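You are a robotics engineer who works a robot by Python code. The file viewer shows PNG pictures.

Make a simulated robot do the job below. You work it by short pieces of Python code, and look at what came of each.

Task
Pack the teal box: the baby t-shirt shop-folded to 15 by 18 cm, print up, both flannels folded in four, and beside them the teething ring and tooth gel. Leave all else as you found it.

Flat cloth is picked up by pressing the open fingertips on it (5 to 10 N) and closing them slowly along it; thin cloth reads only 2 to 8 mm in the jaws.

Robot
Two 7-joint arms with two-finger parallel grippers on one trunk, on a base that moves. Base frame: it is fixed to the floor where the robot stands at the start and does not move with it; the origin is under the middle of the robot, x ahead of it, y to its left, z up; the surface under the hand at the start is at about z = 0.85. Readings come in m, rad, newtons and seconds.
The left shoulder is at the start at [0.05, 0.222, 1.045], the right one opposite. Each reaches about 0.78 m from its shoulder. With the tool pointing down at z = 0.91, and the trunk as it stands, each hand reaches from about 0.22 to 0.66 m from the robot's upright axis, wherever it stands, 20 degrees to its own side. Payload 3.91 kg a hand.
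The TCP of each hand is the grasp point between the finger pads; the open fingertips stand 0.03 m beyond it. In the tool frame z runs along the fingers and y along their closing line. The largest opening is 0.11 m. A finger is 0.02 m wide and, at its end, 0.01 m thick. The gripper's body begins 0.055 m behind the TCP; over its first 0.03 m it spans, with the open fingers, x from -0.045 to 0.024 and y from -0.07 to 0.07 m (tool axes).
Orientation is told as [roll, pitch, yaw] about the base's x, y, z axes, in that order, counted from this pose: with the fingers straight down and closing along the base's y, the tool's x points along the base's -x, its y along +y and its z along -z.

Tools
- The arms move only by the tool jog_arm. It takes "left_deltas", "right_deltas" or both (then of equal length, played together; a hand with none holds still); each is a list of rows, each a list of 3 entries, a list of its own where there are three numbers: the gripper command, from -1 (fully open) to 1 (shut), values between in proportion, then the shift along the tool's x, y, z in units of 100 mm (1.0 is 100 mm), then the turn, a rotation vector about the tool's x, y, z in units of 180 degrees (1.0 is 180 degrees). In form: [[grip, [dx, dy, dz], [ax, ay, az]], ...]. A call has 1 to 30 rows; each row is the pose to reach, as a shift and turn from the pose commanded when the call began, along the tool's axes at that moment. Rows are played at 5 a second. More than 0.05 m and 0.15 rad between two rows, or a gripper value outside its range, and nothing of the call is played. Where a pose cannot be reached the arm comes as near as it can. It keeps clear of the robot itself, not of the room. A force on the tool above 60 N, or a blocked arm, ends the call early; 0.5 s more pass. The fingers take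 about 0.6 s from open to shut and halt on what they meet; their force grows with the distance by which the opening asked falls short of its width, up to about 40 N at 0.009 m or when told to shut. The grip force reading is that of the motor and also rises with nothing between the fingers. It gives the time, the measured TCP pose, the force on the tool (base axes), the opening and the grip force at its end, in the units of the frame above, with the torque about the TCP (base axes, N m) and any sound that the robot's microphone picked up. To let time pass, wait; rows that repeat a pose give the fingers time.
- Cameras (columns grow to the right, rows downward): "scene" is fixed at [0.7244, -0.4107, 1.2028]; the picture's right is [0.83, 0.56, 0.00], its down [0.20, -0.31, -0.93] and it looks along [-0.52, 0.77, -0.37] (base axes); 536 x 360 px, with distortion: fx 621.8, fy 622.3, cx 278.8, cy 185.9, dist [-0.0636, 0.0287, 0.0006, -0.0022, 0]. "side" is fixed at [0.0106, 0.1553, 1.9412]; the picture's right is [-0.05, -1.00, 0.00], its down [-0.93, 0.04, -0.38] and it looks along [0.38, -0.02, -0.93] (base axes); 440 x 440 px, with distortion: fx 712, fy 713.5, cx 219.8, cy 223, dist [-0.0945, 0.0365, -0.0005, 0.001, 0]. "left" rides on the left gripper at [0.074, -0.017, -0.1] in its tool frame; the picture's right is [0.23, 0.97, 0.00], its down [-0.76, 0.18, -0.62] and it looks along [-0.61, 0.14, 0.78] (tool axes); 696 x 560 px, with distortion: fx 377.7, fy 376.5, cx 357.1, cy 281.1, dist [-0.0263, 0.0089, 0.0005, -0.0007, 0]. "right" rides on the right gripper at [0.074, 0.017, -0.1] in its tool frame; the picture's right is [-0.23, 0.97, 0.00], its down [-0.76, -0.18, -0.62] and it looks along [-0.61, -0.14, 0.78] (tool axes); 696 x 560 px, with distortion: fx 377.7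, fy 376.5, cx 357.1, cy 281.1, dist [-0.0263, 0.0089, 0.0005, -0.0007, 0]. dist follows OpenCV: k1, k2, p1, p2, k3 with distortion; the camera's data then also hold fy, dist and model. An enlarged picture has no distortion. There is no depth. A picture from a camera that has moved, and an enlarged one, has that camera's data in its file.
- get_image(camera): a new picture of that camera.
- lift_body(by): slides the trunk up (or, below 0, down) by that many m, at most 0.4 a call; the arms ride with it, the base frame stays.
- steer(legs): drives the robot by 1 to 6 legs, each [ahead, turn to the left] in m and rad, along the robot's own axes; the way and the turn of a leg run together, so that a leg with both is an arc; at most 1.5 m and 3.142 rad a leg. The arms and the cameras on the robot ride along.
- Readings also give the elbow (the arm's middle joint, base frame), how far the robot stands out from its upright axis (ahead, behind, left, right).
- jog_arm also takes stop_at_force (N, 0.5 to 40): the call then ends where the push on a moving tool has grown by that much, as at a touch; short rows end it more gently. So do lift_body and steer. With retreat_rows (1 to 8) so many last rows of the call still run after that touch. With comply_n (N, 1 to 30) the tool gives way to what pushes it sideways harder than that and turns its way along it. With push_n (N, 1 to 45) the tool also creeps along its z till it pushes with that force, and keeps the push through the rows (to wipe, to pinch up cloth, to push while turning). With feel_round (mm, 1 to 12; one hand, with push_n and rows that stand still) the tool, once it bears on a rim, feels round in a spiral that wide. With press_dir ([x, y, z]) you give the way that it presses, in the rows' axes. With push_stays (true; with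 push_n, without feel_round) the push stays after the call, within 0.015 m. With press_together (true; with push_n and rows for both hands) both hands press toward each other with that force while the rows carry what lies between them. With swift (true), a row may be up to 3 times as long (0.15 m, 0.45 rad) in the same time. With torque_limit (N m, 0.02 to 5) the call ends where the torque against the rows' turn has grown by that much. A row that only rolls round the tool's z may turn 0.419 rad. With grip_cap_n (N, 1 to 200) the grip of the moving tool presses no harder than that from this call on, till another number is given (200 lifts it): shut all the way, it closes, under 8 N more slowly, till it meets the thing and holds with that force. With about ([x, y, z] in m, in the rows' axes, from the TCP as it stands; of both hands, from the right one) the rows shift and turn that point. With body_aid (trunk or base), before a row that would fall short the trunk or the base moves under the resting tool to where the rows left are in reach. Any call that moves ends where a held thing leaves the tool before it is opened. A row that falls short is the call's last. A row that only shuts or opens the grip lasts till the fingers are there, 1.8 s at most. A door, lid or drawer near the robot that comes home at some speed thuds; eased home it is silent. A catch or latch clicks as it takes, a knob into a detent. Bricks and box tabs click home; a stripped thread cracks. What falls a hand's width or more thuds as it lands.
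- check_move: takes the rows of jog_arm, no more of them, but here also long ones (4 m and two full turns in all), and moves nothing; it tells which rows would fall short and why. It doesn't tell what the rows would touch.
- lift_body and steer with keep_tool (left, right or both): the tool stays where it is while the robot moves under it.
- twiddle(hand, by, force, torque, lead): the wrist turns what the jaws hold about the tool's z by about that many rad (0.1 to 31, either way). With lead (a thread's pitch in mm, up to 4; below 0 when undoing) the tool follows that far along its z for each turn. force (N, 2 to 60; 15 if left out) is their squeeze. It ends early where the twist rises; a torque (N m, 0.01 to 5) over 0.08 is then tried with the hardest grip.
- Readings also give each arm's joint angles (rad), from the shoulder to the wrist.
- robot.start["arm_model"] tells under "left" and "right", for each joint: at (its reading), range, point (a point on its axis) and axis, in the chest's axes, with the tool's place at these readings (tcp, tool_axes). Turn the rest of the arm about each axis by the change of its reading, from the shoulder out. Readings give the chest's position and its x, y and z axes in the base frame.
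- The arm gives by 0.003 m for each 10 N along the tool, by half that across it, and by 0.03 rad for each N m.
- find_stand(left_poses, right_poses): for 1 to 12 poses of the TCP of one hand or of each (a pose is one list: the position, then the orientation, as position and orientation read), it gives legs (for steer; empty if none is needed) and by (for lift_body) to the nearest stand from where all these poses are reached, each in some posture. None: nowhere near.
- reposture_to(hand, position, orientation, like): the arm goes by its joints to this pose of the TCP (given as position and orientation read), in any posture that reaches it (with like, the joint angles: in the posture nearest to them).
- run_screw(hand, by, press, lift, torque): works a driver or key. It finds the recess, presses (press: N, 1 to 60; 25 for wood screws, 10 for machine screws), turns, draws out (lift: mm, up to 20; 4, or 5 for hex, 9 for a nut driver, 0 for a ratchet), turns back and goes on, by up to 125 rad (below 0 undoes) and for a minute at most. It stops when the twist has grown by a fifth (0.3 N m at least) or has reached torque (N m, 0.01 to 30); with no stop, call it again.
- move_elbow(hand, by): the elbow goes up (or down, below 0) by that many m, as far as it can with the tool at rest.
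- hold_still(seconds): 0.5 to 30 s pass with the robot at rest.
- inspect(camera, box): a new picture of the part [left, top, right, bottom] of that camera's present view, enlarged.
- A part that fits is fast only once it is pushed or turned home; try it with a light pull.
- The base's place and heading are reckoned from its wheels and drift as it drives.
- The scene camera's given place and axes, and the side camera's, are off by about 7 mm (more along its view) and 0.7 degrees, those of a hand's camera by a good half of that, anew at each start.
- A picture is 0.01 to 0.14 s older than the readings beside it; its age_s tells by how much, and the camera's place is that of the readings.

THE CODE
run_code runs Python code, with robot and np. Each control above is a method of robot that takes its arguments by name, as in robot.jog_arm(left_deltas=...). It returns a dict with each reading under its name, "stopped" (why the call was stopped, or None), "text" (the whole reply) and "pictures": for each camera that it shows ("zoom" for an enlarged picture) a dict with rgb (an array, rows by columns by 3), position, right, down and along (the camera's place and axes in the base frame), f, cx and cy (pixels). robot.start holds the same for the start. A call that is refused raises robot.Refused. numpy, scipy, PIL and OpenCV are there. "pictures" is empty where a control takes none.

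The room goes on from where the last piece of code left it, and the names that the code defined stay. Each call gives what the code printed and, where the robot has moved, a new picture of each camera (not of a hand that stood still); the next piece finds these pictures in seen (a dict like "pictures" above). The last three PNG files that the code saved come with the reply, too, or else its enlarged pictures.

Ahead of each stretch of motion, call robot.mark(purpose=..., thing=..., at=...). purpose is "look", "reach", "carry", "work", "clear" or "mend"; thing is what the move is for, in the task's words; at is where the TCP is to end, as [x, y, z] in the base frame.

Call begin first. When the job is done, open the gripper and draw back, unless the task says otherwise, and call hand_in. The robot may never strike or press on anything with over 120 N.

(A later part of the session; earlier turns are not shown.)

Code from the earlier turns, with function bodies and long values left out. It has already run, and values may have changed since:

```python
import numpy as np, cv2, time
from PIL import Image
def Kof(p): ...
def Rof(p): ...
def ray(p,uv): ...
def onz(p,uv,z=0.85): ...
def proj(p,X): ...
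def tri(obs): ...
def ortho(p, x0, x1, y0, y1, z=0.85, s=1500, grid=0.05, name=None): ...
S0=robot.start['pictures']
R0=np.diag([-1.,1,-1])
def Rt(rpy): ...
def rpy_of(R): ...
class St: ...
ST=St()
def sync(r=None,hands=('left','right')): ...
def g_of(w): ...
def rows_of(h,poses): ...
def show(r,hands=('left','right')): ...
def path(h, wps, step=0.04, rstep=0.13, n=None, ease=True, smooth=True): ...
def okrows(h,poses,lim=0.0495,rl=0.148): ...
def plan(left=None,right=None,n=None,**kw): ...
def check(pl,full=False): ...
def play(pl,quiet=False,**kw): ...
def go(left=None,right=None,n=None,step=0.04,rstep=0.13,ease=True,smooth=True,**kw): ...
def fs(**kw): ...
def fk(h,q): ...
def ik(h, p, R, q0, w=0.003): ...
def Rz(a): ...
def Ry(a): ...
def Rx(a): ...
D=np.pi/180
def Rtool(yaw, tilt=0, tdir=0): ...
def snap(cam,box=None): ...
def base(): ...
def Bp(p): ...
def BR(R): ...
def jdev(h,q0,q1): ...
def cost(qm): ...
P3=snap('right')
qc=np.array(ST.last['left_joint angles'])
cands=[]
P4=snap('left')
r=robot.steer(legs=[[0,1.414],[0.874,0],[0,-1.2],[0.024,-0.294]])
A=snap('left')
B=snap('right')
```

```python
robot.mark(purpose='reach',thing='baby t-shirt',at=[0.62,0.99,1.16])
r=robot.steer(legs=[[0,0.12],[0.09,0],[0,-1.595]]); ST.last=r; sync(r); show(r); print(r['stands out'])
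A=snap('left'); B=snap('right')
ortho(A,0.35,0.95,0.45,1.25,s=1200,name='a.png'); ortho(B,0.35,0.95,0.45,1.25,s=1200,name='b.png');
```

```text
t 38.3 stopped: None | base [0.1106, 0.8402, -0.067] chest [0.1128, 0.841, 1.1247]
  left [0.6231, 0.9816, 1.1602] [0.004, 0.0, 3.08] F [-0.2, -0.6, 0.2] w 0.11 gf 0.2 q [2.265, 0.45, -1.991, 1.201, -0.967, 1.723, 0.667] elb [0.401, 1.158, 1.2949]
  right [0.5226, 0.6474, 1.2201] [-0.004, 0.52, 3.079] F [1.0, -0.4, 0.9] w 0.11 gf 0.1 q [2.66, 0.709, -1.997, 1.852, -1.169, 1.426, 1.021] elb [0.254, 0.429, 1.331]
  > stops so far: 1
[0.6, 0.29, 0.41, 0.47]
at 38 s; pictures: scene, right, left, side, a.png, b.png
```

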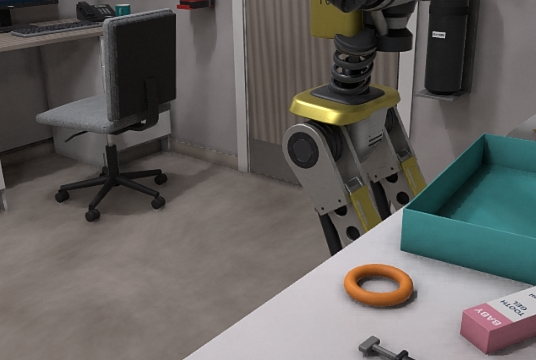

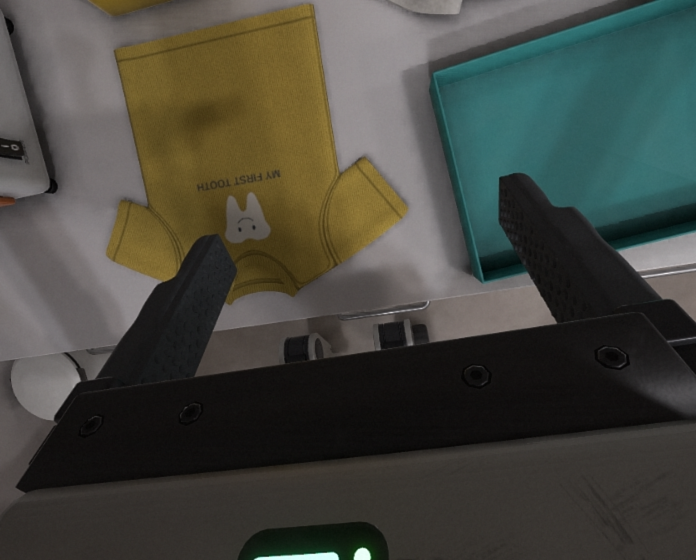

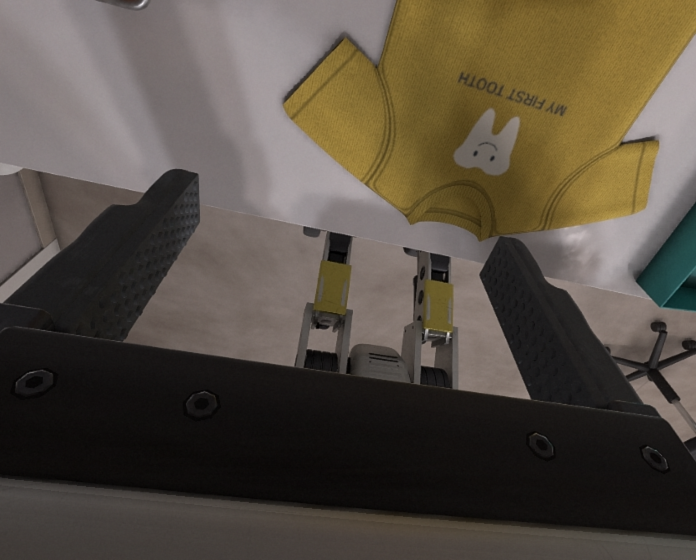

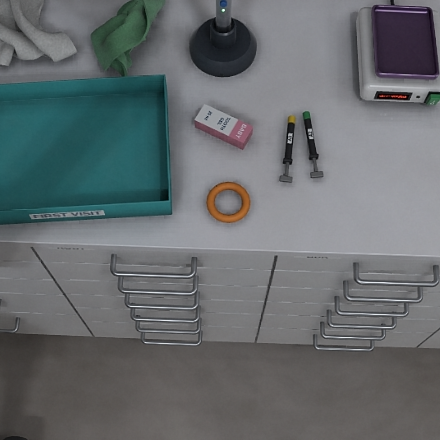

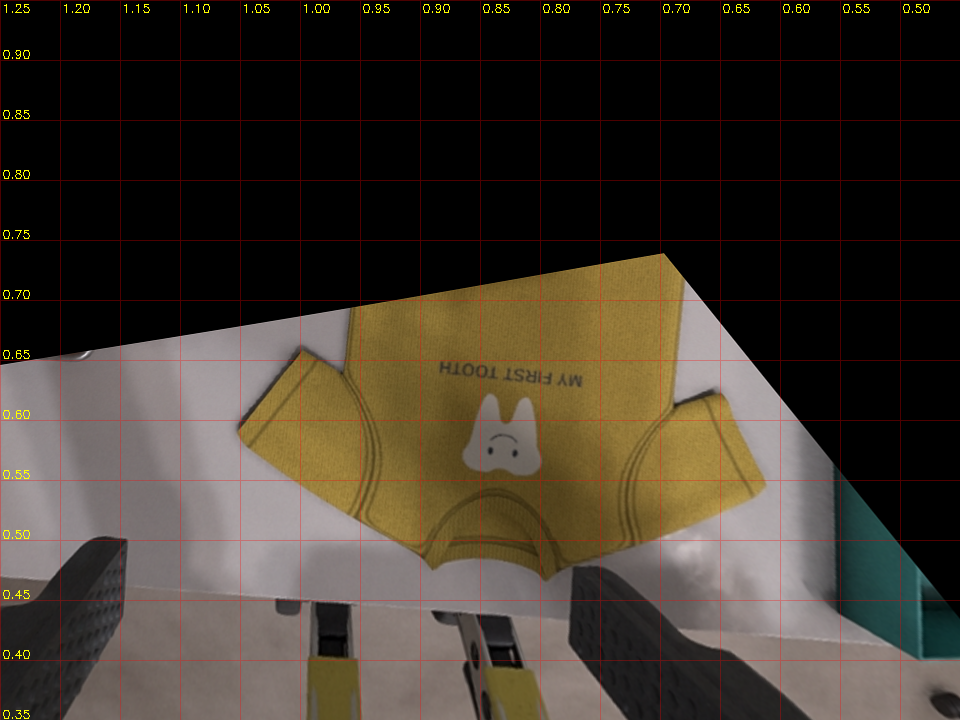

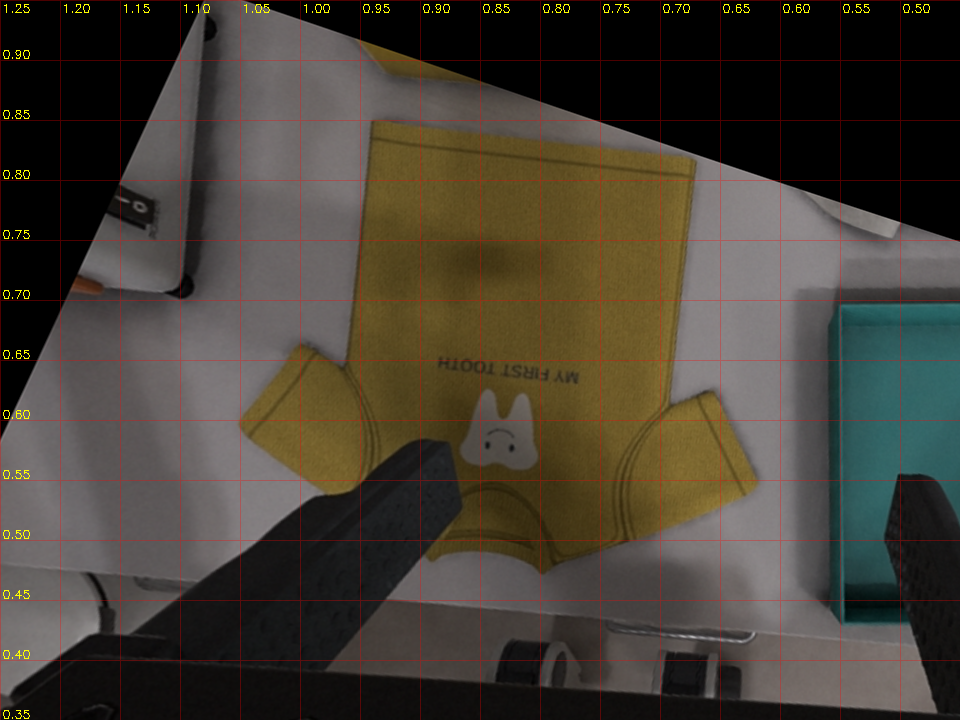

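```python
WO=np.array([0.112,0.8405,0.]); WT=-0.075
def W(u,v,z): return WO+Rz(WT)@np.array([u,v,z],float)
def iW(p): return (np.array(p,float)-WO)@Rz(WT)
def WR(yaw,tilt=0,tdir=0): return Rz(WT)@Rtool(yaw,tilt,tdir)
def inW(p):
    q=dict(p); q['position']=iW(p['position'])
    for k in('right','down','along'): q[k]=np.array(p[k])@Rz(WT)
    return q
def top(p,u0=0.28,u1=0.82,v0=-0.32,v1=0.34,z=0.853,s=1500,name=None,grid=0.05): return ortho(inW(p),u0,u1,v0,v1,z=z,s=s,name=name,grid=grid)
ZA=snap('left',[270,0,680,260]); ZB=snap('right',[90,0,430,320])
top(ZA,0.3,0.62,-0.22,0.28,s=2200,name='a.png'); top(ZB,0.3,0.78,-0.22,0.28,s=2000,name='b.png')
for n,a,b in (('eye1',(476.5,154),(241,227)),('eye2',(492,159),(256,225)),('sl R top',(647,209),(408,210)),('sl L top',(283,104),(106,255)),('neck R',(481,241),(294,296))):
    X,e=tri([(A,a),(B,b)]); print(n,iW(X),e)
```

```text
eye1 [0.465  0.0348 0.8549] [0.0031, 0.0031]
eye2 [0.4635 0.0146 0.8524] [0.0033, 0.0033]
sl R top [ 0.45   -0.189   0.8597] [0.0022, 0.0022]
sl L top [0.4647 0.2454 0.8531] [0.0026, 0.0026]
neck R [ 0.3617 -0.0179  0.8554] [0.0017, 0.0017]
at 38 s; pictures: a.png, b.png
```

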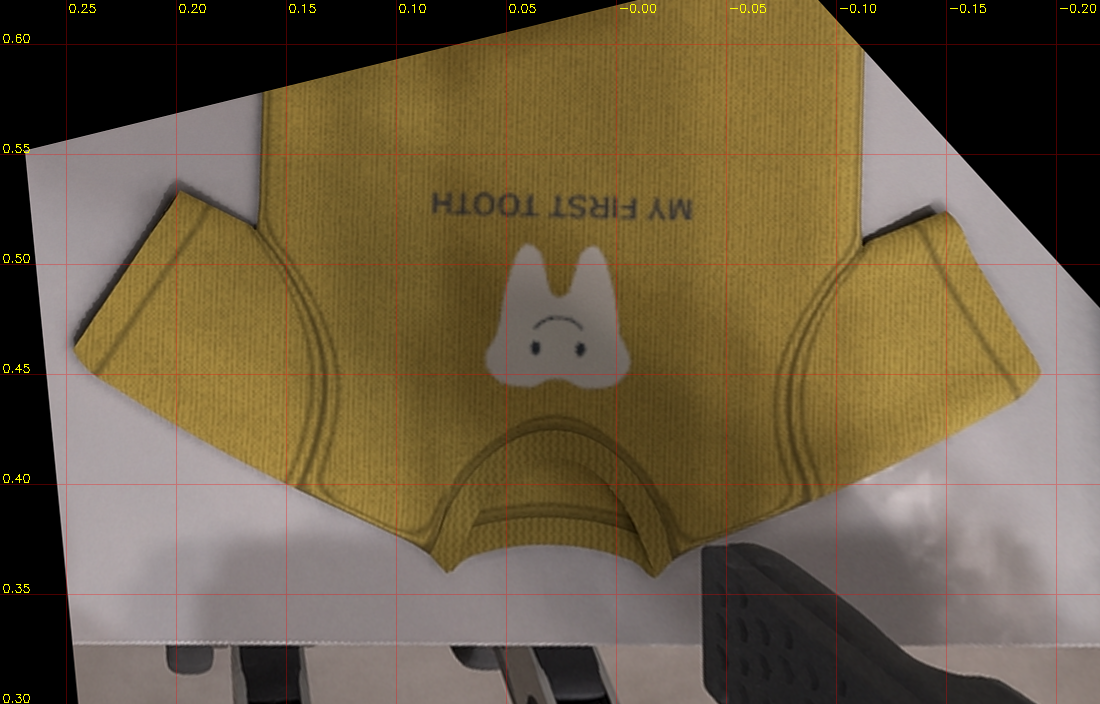

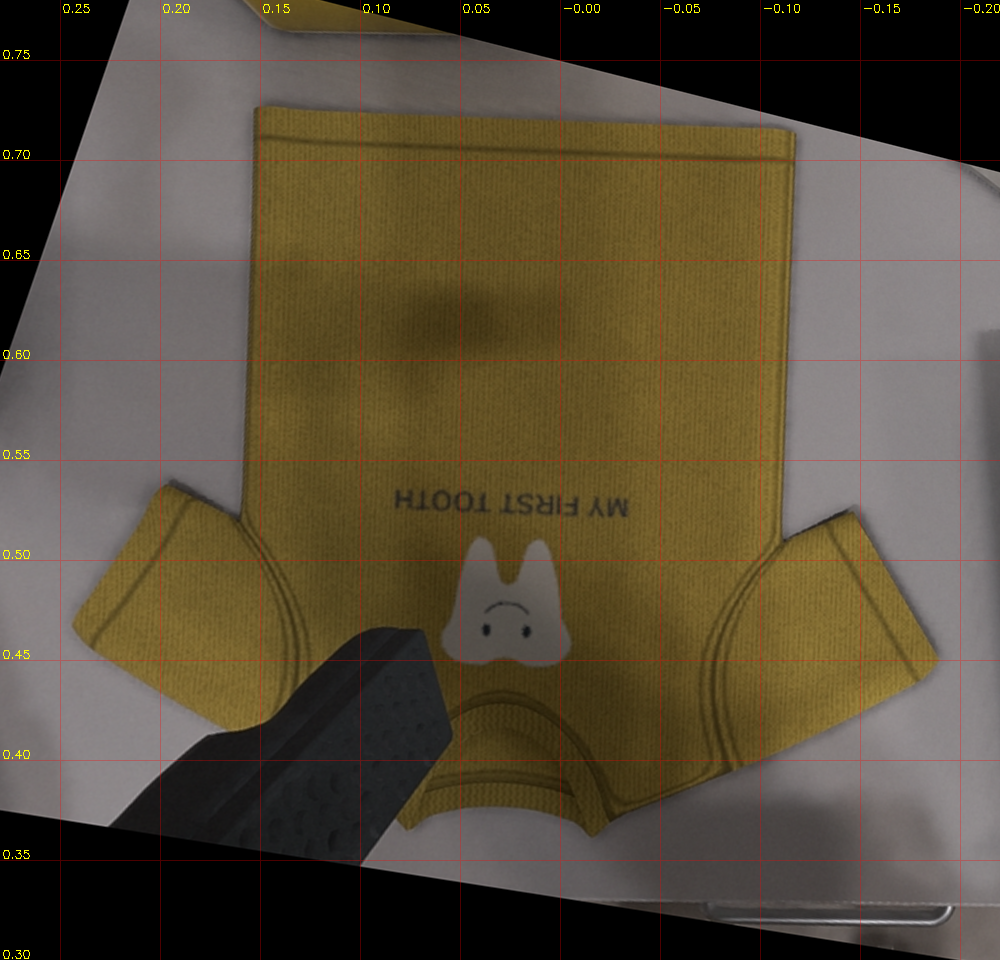

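```python
ZT=0.85
def tipoff(R):
    # offset from the TCP to the lowest edge of the fingertips
    s=-np.sign(R[2,0])*min(1,abs(R[2,0])/0.1)
    return R@np.array([0.01*s,0,0.03])
def tcp_for(u,v,z,R): return W(u,v,z)-tipoff(R)
def wshow(r=None):
    r=r or ST.last
    for h in('left','right'):
        R=Rt(r[h+'_orientation']); p=np.array(r[h+'_position']); print(' ',h,'W tcp',iW(p),'tip',iW(p+tipoff(R)))
RL=WR(165,35,-15); RR=WR(195,35,15)
cL=np.array([0.413,0.028+0.115]); cR=np.array([0.407,0.028-0.115])
g0=g_of(0.045)
hov=dict(left=[(tcp_for(cL[0],cL[1]+0.005,0.93,RL),RL,g0),(tcp_for(*cL,0.868,RL),RL,g0)],right=[(tcp_for(cR[0],cR[1]-0.005,0.93,RR),RR,g0),(tcp_for(*cR,0.868,RR),RR,g0)])
RL2=WR(170,10,0); RR2=WR(190,10,0); RL3=WR(170,20,0); RR3=WR(190,20,0)
def both(u,z,RL,RR,vc=0.028,hw=0.095,g=1): return (tcp_for(u,vc+hw,z,RL),RL,g),(tcp_for(u,vc-hw,z,RR),RR,g)
seq=[both(0.405,0.853,RL,RR),both(0.37,0.98,RL,RR),both(0.28,1.10,RL2,RR2,0.015),both(0.45,1.04,RL2,RR2,0.015),both(0.655,0.88,RL3,RR3,0.015)]
pl=plan(left=hov['left']+[s[0] for s in seq],right=hov['right']+[s[1] for s in seq]); check(pl);
```

```text
check(34 rows): every row is in reach
at 38 s; pictures: scene, side
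```

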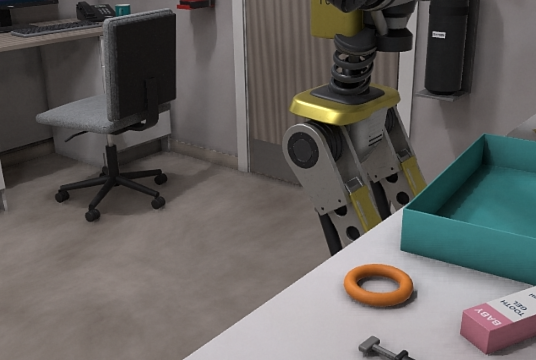

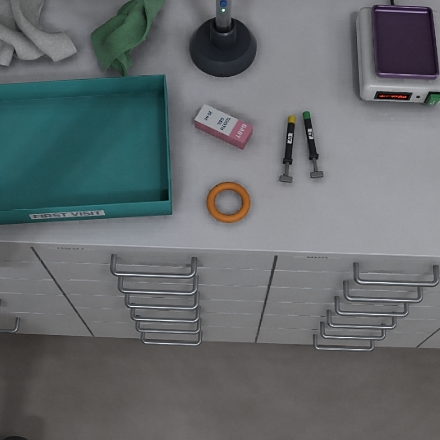

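```python
robot.mark(purpose='reach',thing='baby t-shirt',at=hov['left'][-1][0].tolist())
r=go(**hov); wshow()
```

```text
t 40.9 stopped: None | base [0.1105, 0.8402, -0.067] chest [0.1129, 0.841, 1.1248]
  left [0.5251, 0.9551, 0.8982] [0.0, 0.611, 2.8] F [0.1, 0.9, -0.5] w 0.045 gf 0.0 q [1.878, 0.813, -2.21, 2.346, -2.396, 1.016, 1.557] elb [0.4, 1.251, 1.179]
  right [0.5028, 0.7213, 0.898] [0.002, 0.609, -2.957] F [1.1, -0.5, 1.1] w 0.045 gf 0.1 q [1.915, 0.571, -2.22, 2.318, -2.367, 1.068, 1.785] elb [0.386, 0.453, 1.201]
  > left joints allow a turn about the tool's z of: [4.887, -2.618]
  > right joints allow a turn about the tool's z of: [2.269, -5.061]
  > stops so far: 1
  left W tcp [0.4034 0.1452 0.8982] tip [0.4121 0.1429 0.8679]
  right W tcp [ 0.3986 -0.0896  0.898 ] tip [ 0.4073 -0.0873  0.8677]
at 41 s; pictures: scene, right, left, side
```

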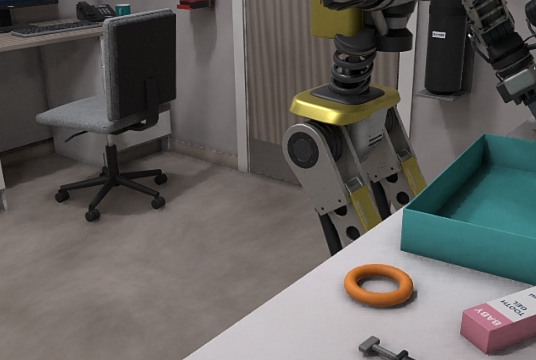

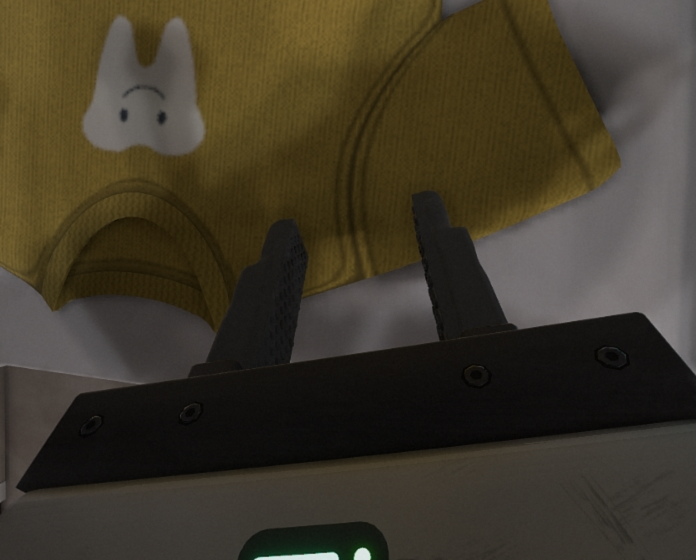

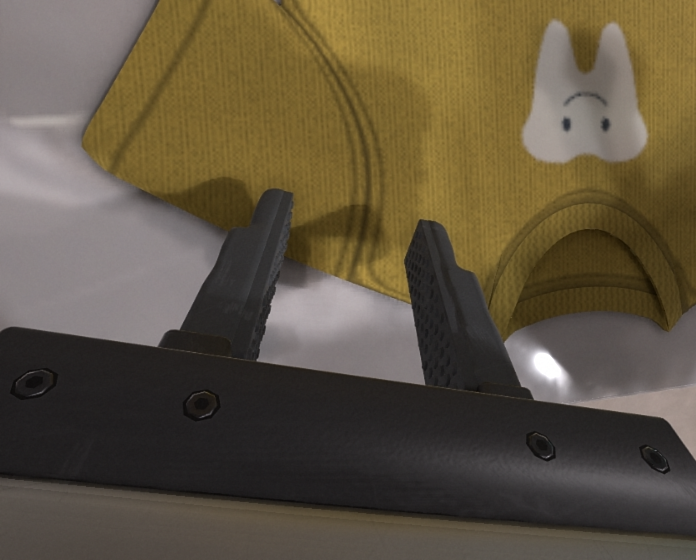

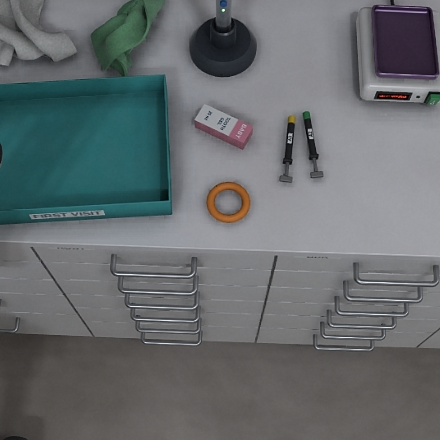

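```python
A2=snap('left'); B2=snap('right')
def overlay(p,h,name,w=None,zt=0.854):
    im=p['rgb'].copy(); P=np.array(ST.last[h+'_position']); R=Rt(ST.last[h+'_orientation']); w=w or ST.last[h+'_grip_width']
    im=cv2.resize(im,None,fx=2,fy=2,interpolation=cv2.INTER_CUBIC)
    for s in(-1,1):
        c=np.array([P+R@[x,s*(w/2+t),0.03] for x,t in((-0.01,0),(0.01,0),(0.01,0.01),(-0.01,0.01))])
        cv2.polylines(im,[np.round(proj(p,c)*2+0.5).astype(np.int32)],True,(0,255,0),1)
        c[:,2]=zt
        cv2.polylines(im,[np.round(proj(p,c)*2+0.5).astype(np.int32)],True,(255,0,0),1)
    Image.fromarray(im[200:800,300:1100]).save(name)
overlay(A2,'left','a.png'); overlay(B2,'right','b.png')
for n,a,b in (('eye1',(566.5,124),(124,115)),('eye2',(605,124),(162,118))):
    X,e=tri([(A2,a),(B2,b)]); print(n,iW(X),e)
```

```text
eye1 [0.4631 0.0343 0.8542] [0.0004, 0.0004]
eye2 [0.4622 0.0141 0.8546] [0.0001, 0.0001]
at 41 s; pictures: a.png, b.png
```

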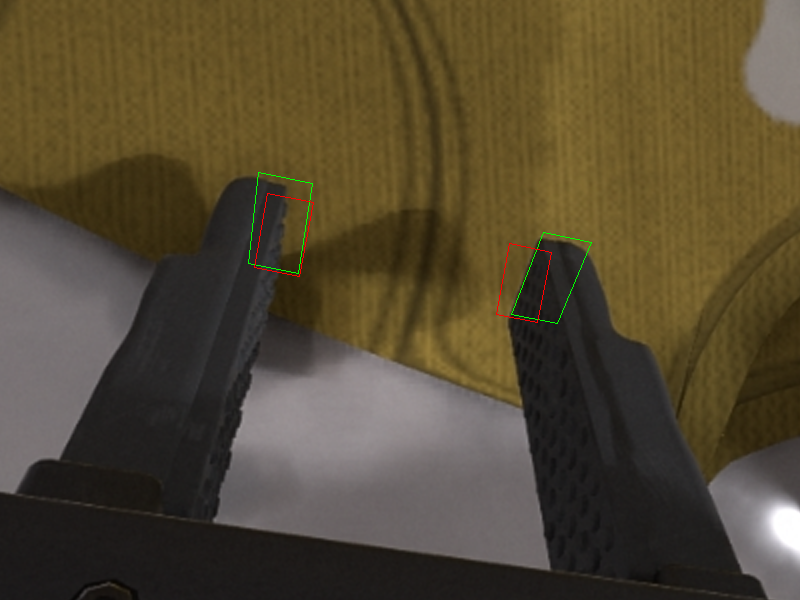

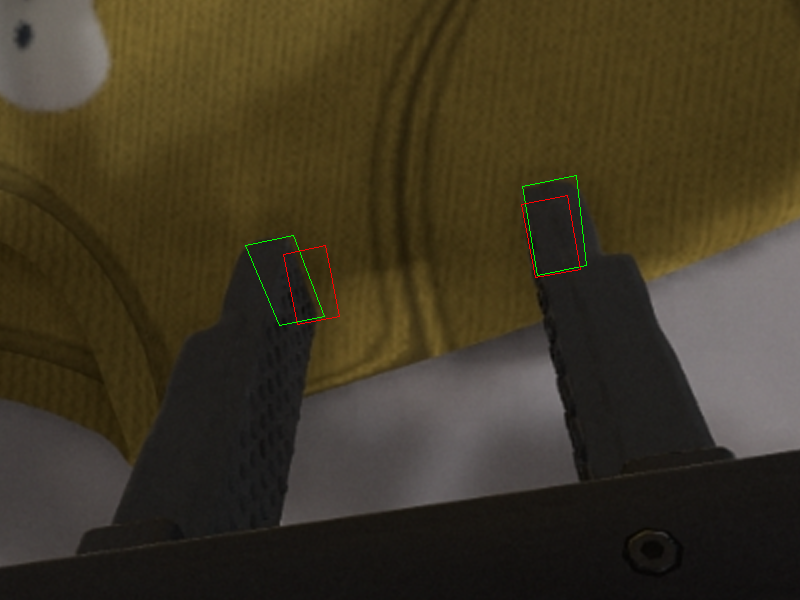

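```python
def press(hands,n=7,rows=7,**kw):
    h=hands[0]; pd=(ST.cmd[h][1].T@np.array([0,0,-1.])).tolist()
    pl={h:[(ST.cmd[h][0].copy(),ST.cmd[h][1],ST.cmd[h][2])]*rows for h in hands}
    r=play(pl,push_n=n,press_dir=pd,**kw); wshow(); return r
robot.mark(purpose='work',thing='baby t-shirt',at=tcp_for(*cL,0.853,RL).tolist())
r=press(('left','right'))
```

```text
sync left err 0.0166
  sync right err 0.0077
t 42.8 stopped: None | base [0.1106, 0.8402, -0.067] chest [0.1123, 0.8411, 1.1249]
  left [0.5257, 0.9551, 0.8817] [0.002, 0.618, 2.801] F [-1.3, 2.2, 8.9] w 0.0449 gf 0.0 q [1.813, 0.808, -2.213, 2.325, -2.473, 1.012, 1.581] elb [0.403, 1.25, 1.165]
  right [0.5025, 0.7214, 0.8906] [0.002, 0.609, -2.957] F [2.2, -0.5, 1.7] w 0.045 gf 0.1 q [1.888, 0.567, -2.225, 2.309, -2.396, 1.07, 1.796] elb [0.389, 0.454, 1.194]
  > left joints allow a turn about the tool's z of: [4.887, -2.618]
  > right joints allow a turn about the tool's z of: [2.269, -5.236]
  > stops so far: 1
  left W tcp [0.404  0.1453 0.8817] tip [0.4128 0.1428 0.8515]
  right W tcp [ 0.3983 -0.0895  0.8906] tip [ 0.407  -0.0873  0.8603]
at 43 s; pictures: scene, right, left, side
```

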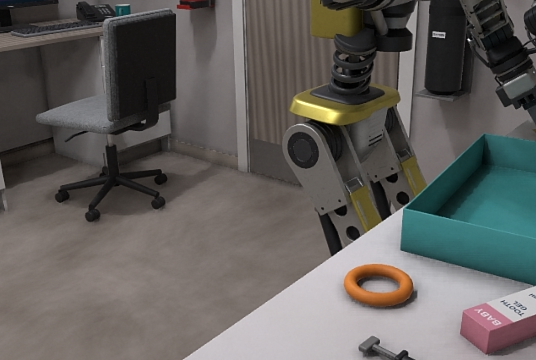

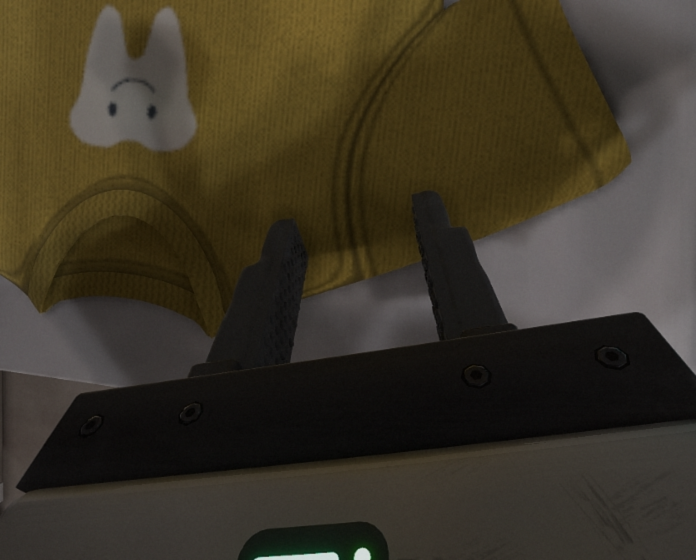

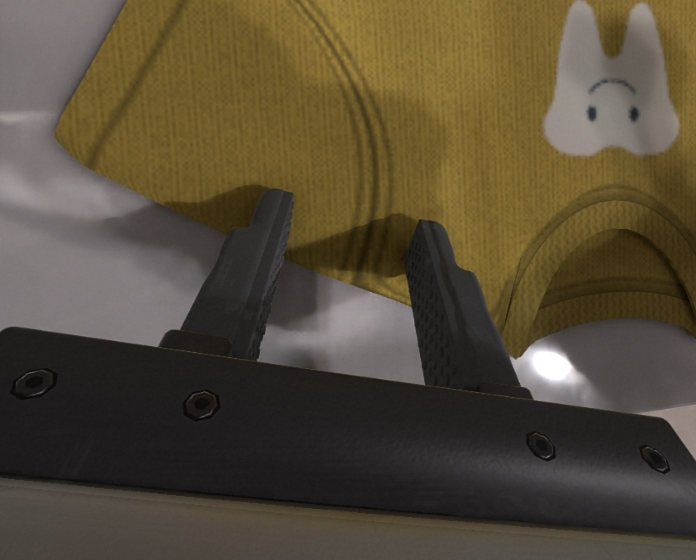

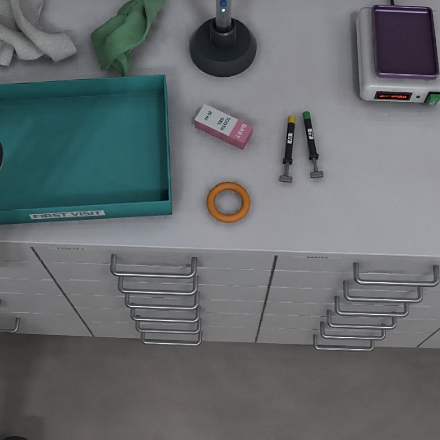

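```python
p,R,g=ST.cmd['right']
pd=(R.T@np.array([0,0,-1.])).tolist()
r=play({'right':[(p-[0,0,min(0.005,0.0025*(i+1))],R,g) for i in range(7)]},push_n=7,press_dir=pd); wshow()
def pinch(anch,n=7,rows=10,hold=3,**kw):
    # anch: hand -> base-frame direction of the finger that stays (or None for a symmetric close)
    pl={}
    for h,a in anch.items():
        p,R,g=ST.cmd[h]; w=ST.last[h+'_grip_width']; y=R[:,1].copy(); y[2]=0; y/=np.linalg.norm(y)
        sh=np.zeros(3) if a is None else y*np.sign(y@a)*(w-0.006)/2
        pl[h]=[(p+sh*min(1,(i+1)/rows),R,g+(1-g)*min(1,(i+1)/rows)) for i in range(rows+hold)]
    pd=(R.T@np.array([0,0,-1.])).tolist()
    r=play(pl,push_n=n,press_dir=pd,**kw); wshow(); return r
V=Rz(WT)@np.array([0,1.,0]); U=Rz(WT)@np.array([1.,0,0]); Zv=np.array([0,0,1.])
if r['right_contact_force'][2]>4.5:
    r=pinch({'left':-V,'right':V})
```

```text
sync right err 0.0028
t 44.4 stopped: None | base [0.1106, 0.8402, -0.067] chest [0.1121, 0.8411, 1.1248]
  right [0.5023, 0.7213, 0.8828] [0.0, 0.613, -2.958] F [2.2, -1.7, 5.6] w 0.045 gf 0.0 q [1.859, 0.564, -2.231, 2.302, -2.431, 1.075, 1.808] elb [0.391, 0.454, 1.187]
  > right joints allow a turn about the tool's z of: [2.269, -5.236]
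  > stops so far: 1
  left W tcp [0.404  0.1453 0.8817] tip [0.4129 0.1428 0.8515]
  right W tcp [ 0.3981 -0.0896  0.8828] tip [ 0.4069 -0.0873  0.8525]
  sync left err 0.0007
  sync right err 0.0003
t 47.3 stopped: None | base [0.1106, 0.8402, -0.067] chest [0.1122, 0.8412, 1.1248]
  left [0.5199, 0.9366, 0.8818] [-0.002, 0.614, 2.806] F [1.3, 3.7, 5.2] w 0.004 gf 5.3 q [1.784, 0.737, -2.171, 2.323, -2.459, 1.072, 1.634] elb [0.418, 1.232, 1.163]
  right [0.4989, 0.7404, 0.8826] [0.0, 0.614, -2.957] F [0.8, -2.2, 9.3] w 0.003 gf 40.1 q [1.831, 0.501, -2.189, 2.288, -2.416, 1.121, 1.84] elb [0.402, 0.471, 1.183]
  > left joints allow a turn about the tool's z of: [5.061, -2.443]
  > right joints allow a turn about the tool's z of: [2.094, -5.236]
  > stops so far: 1
  left W tcp [0.3996 0.1264 0.8818] tip [0.4084 0.1241 0.8515]
  right W tcp [ 0.3933 -0.0708  0.8826] tip [ 0.4021 -0.0685  0.8523]
at 47 s; pictures: scene, right, left, side
```

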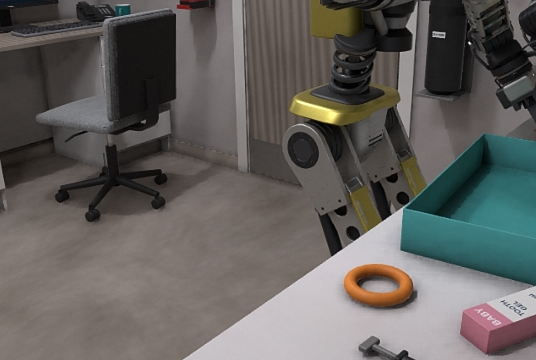

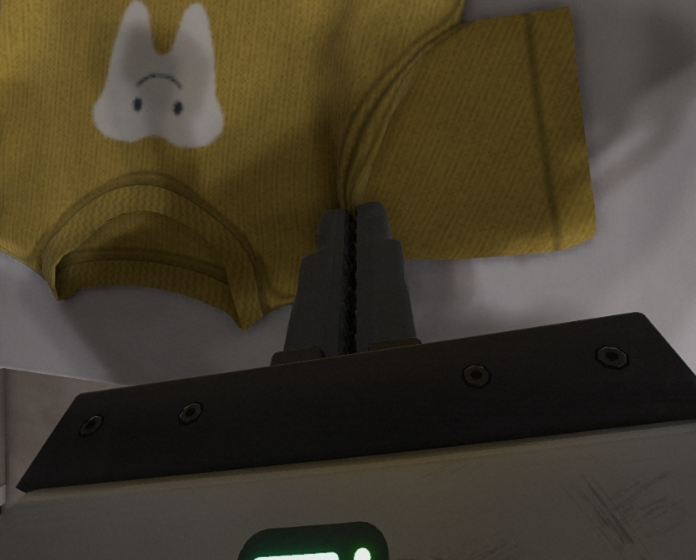

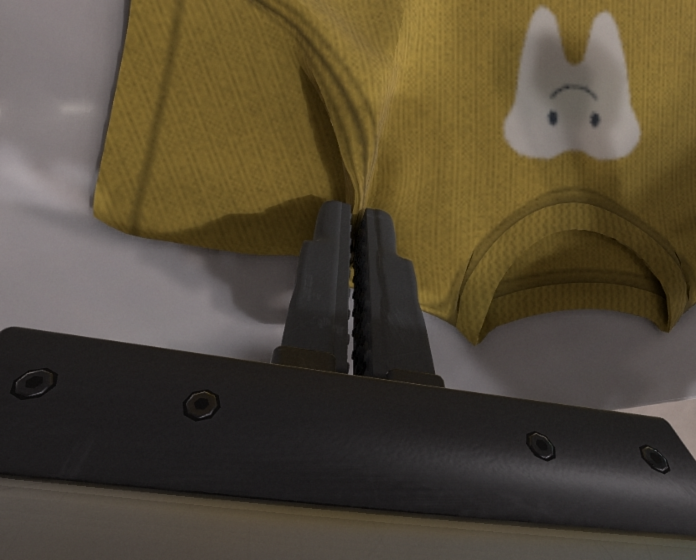

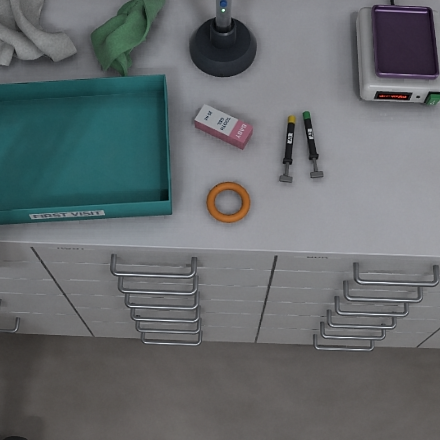

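```python
RL2=WR(168,10,0); RR2=WR(192,10,0); RLm=WR(166,22,-8); RRm=WR(194,22,8)
seq=[both(0.40,0.90,RL,RR,0.028,0.096),both(0.35,1.04,RLm,RRm,0.024,0.096),both(0.275,1.16,RL2,RR2,0.015,0.096)]
pl=plan(left=[s[0] for s in seq],right=[s[1] for s in seq],step=0.025); check(pl)
pl={h:[(ST.cmd[h][0],ST.cmd[h][1],1)]+o for h,o in pl.items()}
robot.mark(purpose='work',thing='baby t-shirt',at=seq[-1][0][0].tolist())
r=play(pl); wshow()
```

```text
check(16 rows): every row is in reach
t 51.3 stopped: None | base [0.1106, 0.8402, -0.067] chest [0.113, 0.8411, 1.1242]
  left [0.3992, 0.9291, 1.1875] [-0.037, 0.169, 2.848] F [0.8, 0.7, -1.1] w 0.0038 gf 5.1 q [2.515, 0.651, -1.616, 2.047, -0.831, 1.66, 1.192] elb [0.334, 1.214, 1.325]
  right [0.3851, 0.7413, 1.1895] [0.037, 0.169, -3.0] F [0.6, 0.3, 0.0] w 0.003 gf 40.3 q [2.505, 0.565, -1.593, 2.005, -0.826, 1.646, 1.258] elb [0.295, 0.464, 1.334]
  > left joints allow a turn about the tool's z of: [4.363, -2.094]
  > right joints allow a turn about the tool's z of: [2.094, -4.538]
  > stops so far: 1
  left W tcp [0.2798 0.1099 1.1875] tip [0.2753 0.112  1.1563]
  right W tcp [ 0.2798 -0.0785  1.1895] tip [ 0.2753 -0.0806  1.1583]
at 51 s; pictures: scene, right, left, side
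```

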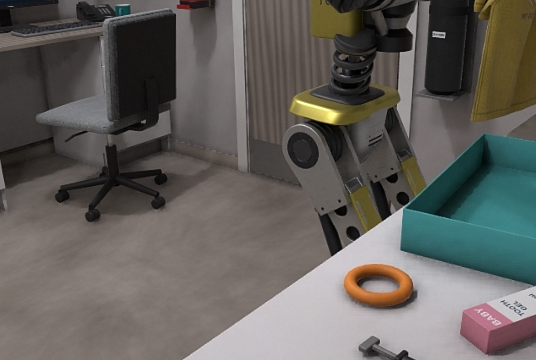

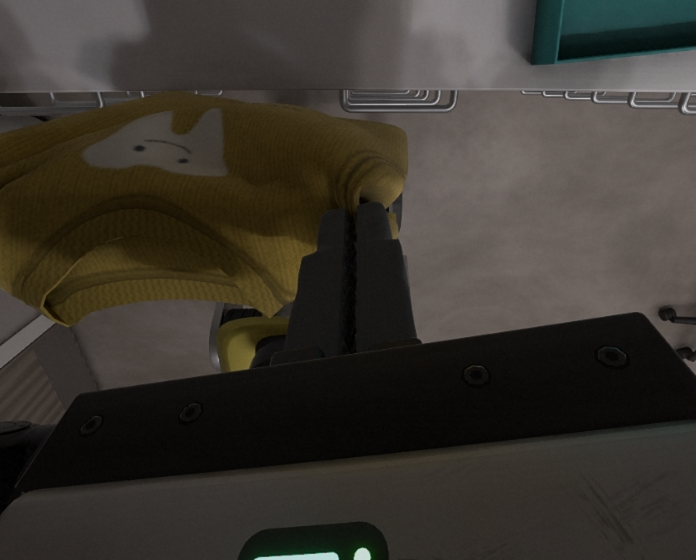

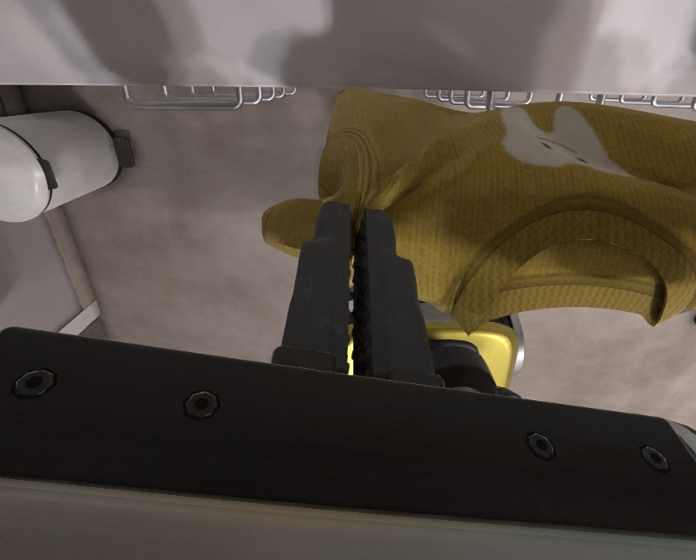

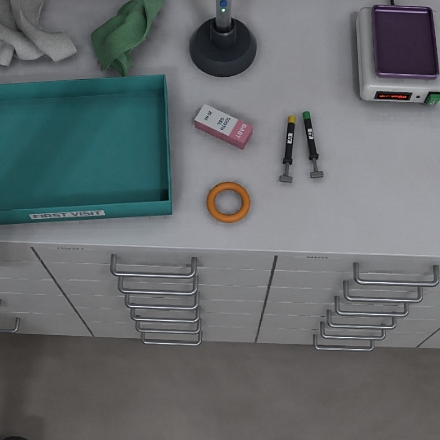

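```python
Zs=snap('scene',[416,0,536,140])
print(iW(onz(Zs,(10,10),0.85)))
for z in (0.85,0.83,0.81):
    print(z,proj(S0['scene'],W(0.28,-0.12,z)))
```

```text
[-1.3814  2.2062  0.85  ]
0.85 [454.9023 141.908 ]
0.83 [453.834  151.9773]
0.81 [452.7725 161.9257]
at 53 s; pictures: 090_zoom.png
```

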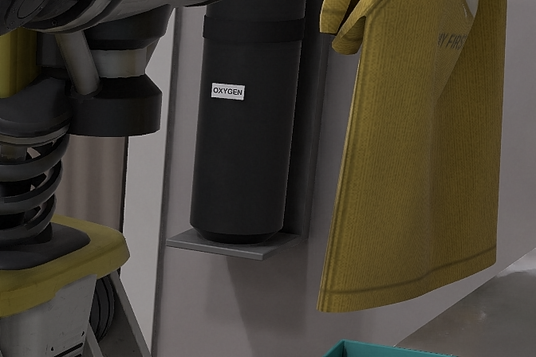

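```python
def bothT(u,z,t,vc=0.012,hw=0.096,yw=12):
    RL_=Rz(WT)@Ry(-t*D)@Rz((180-yw)*D)@R0; RR_=Rz(WT)@Ry(-t*D)@Rz((180+yw)*D)@R0
    return (W(u,vc+hw,z)-0.03*RL_[:,2],RL_,1),(W(u,vc-hw,z)-0.03*RR_[:,2],RR_,1)
for tm,te,ue in ((-35,-5,0.595),(-35,-10,0.58),(-30,0,0.60)):
    seq=[bothT(0.255,1.13,-5),bothT(0.265,1.07,-25),bothT(0.37,1.035,tm),bothT(0.47,0.965,tm+5),bothT(0.54,0.905,te-10),bothT(ue,0.885,te)]
    pl=plan(left=[s[0] for s in seq],right=[s[1] for s in seq],step=0.022); check(pl)
```

```text
check(25 rows): every row is in reach
check(25 rows): every row is in reach
check(25 rows): every row is in reach
at 53 s; pictures: scene, side
```

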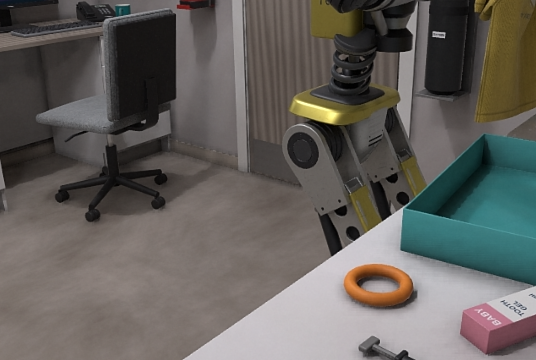

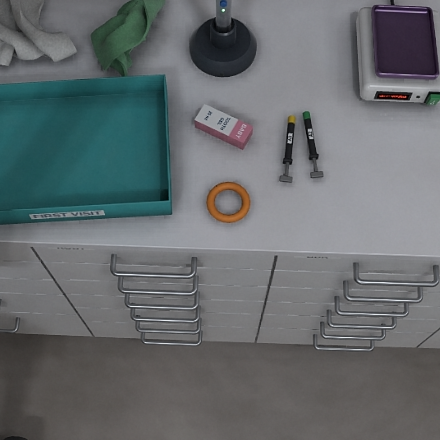

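```python
seq=[bothT(0.255,1.125,-5),bothT(0.265,1.07,-25),bothT(0.37,1.035,-35),bothT(0.48,0.96,-32)]
robot.mark(purpose='work',thing='baby t-shirt',at=seq[-1][0][0].tolist())
r=go(left=[s[0] for s in seq],right=[s[1] for s in seq],step=0.02); wshow()
```

```text
sync left err 0.0044
t 57.1 stopped: None | base [0.1106, 0.8402, -0.067] chest [0.1126, 0.8412, 1.125]
  left [0.6139, 0.911, 0.9811] [0.133, -0.545, 2.819] F [-2.6, -0.5, -0.4] w 0.0038 gf 4.4 q [1.724, 0.129, -1.909, 0.745, -0.922, 1.941, 0.396] elb [0.473, 1.06, 1.164]
  right [0.6007, 0.7203, 0.9832] [-0.129, -0.552, -2.967] F [-1.2, -0.1, -0.2] w 0.003 gf 40.0 q [1.716, 0.096, -1.89, 0.714, -0.92, 1.951, 0.429] elb [0.443, 0.588, 1.162]
  > left joints allow a turn about the tool's z of: [3.316, -2.793]
  > right joints allow a turn about the tool's z of: [2.793, -3.491]
  > stops so far: 1
  left W tcp [0.4952 0.1079 0.9811] tip [0.4876 0.1057 0.9505]
  right W tcp [ 0.4963 -0.0832  0.9832] tip [ 0.4885 -0.0813  0.9526]
at 57 s; pictures: scene, right, left, side
```

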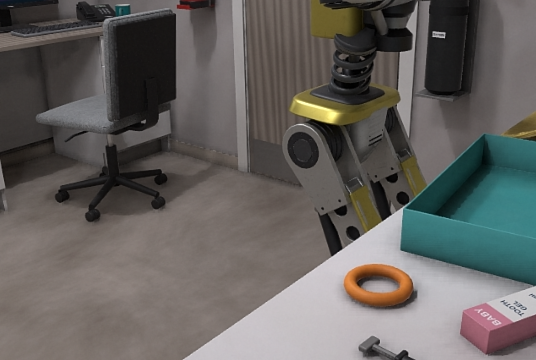

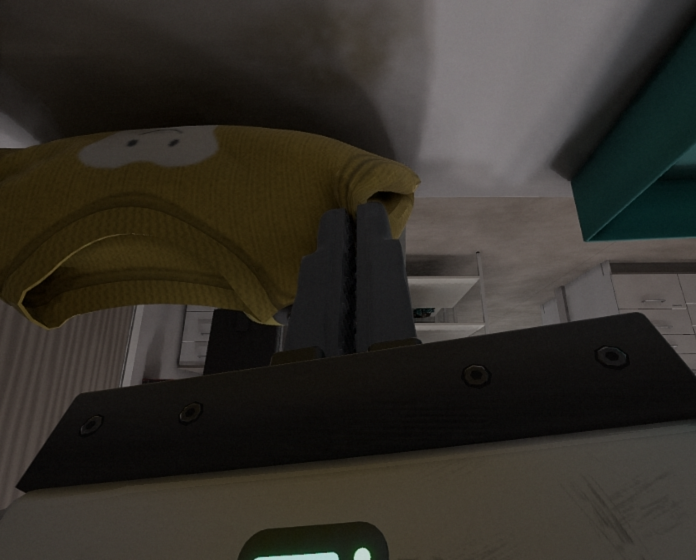

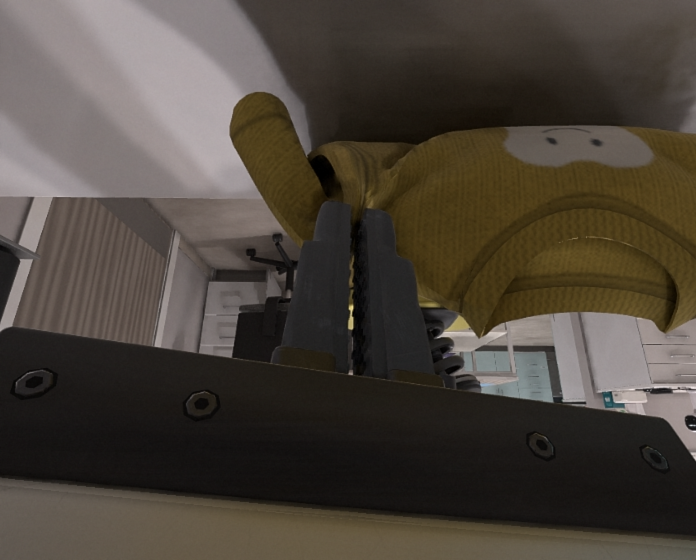

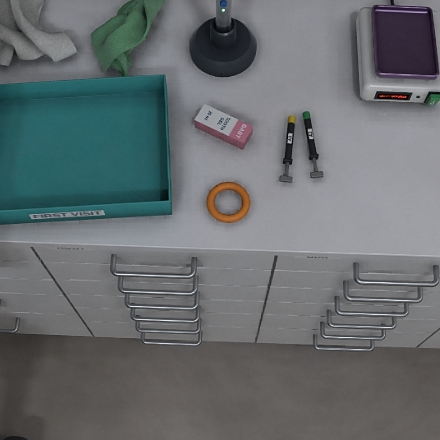

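```python
A3=snap('left'); B3=snap('right')
for n,a,b in (('eye1',(553,141),(133,143)),('eye2',(596,143),(175,143)),('neckL',(482,336),(20,303)),('neckR',(668,331),(278,323))):
    X,e=tri([(A3,a),(B3,b)]); print(n,iW(X),e)
Zs=snap('scene',[456,90,536,160])
for u in (0.3,0.33,0.36,0.40,0.45): print(u,proj(S0['scene'],W(u,-0.125,0.853)))
```

```text
eye1 [0.4746 0.0199 0.9089] [0.0013, 0.0013]
eye2 [0.4747 0.0001 0.9096] [0.0014, 0.0014]
neckL [0.4661 0.0578 0.9901] [0.0059, 0.0059]
neckR [ 0.4363 -0.0438  0.987 ] [0.0002, 0.0002]
0.3 [464.0851 143.0428]
0.33 [479.5675 146.1614]
0.36 [495.4785 149.3727]
0.4 [517.3865 153.8045]
0.45 [545.942  159.5973]
at 58 s; pictures: 099_zoom.png
```

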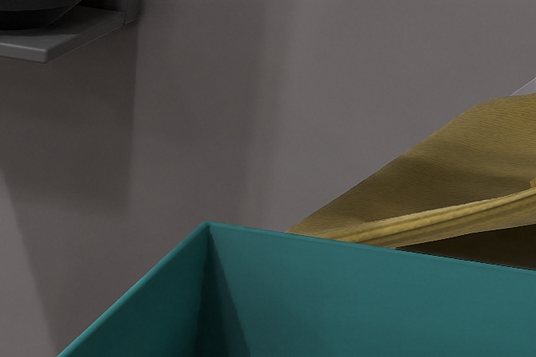

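```python
seq=[bothT(0.54,0.925,-18),bothT(0.60,0.895,-2)]
pl=plan(left=[s[0] for s in seq],right=[s[1] for s in seq],step=0.016); check(pl)
robot.mark(purpose='work',thing='baby t-shirt',at=seq[-1][0][0].tolist())
r=play(pl); wshow()
A4=snap('left'); B4=snap('right')
for n,a in (('a.png',A4),('b.png',B4)): Image.fromarray(a['rgb']).save(n)
```

```text
check(9 rows): every row is in reach
t 60.6 stopped: None | base [0.1106, 0.8402, -0.067] chest [0.1129, 0.841, 1.125]
  left [0.72, 0.9025, 0.9242] [0.003, -0.038, 2.852] F [-1.4, -1.1, -0.5] w 0.0038 gf 4.4 q [1.663, 0.047, -1.967, 0.579, -1.175, 1.475, 0.264] elb [0.474, 1.036, 1.145]
  right [0.705, 0.7122, 0.9218] [-0.009, -0.033, -3.004] F [-0.6, -0.1, 1.2] w 0.003 gf 39.9 q [1.66, 0.042, -1.958, 0.602, -1.183, 1.463, 0.312] elb [0.446, 0.603, 1.144]
  > left joints allow a turn about the tool's z of: [3.316, -2.793]
  > right joints allow a turn about the tool's z of: [2.793, -3.316]
  > stops so far: 1
  left W tcp [0.6016 0.1074 0.9242] tip [0.6042 0.1067 0.8941]
  right W tcp [ 0.6009 -0.0835  0.9218] tip [ 0.6031 -0.0828  0.8917]
at 61 s; pictures: scene, right, left, side, a.png, b.png
```

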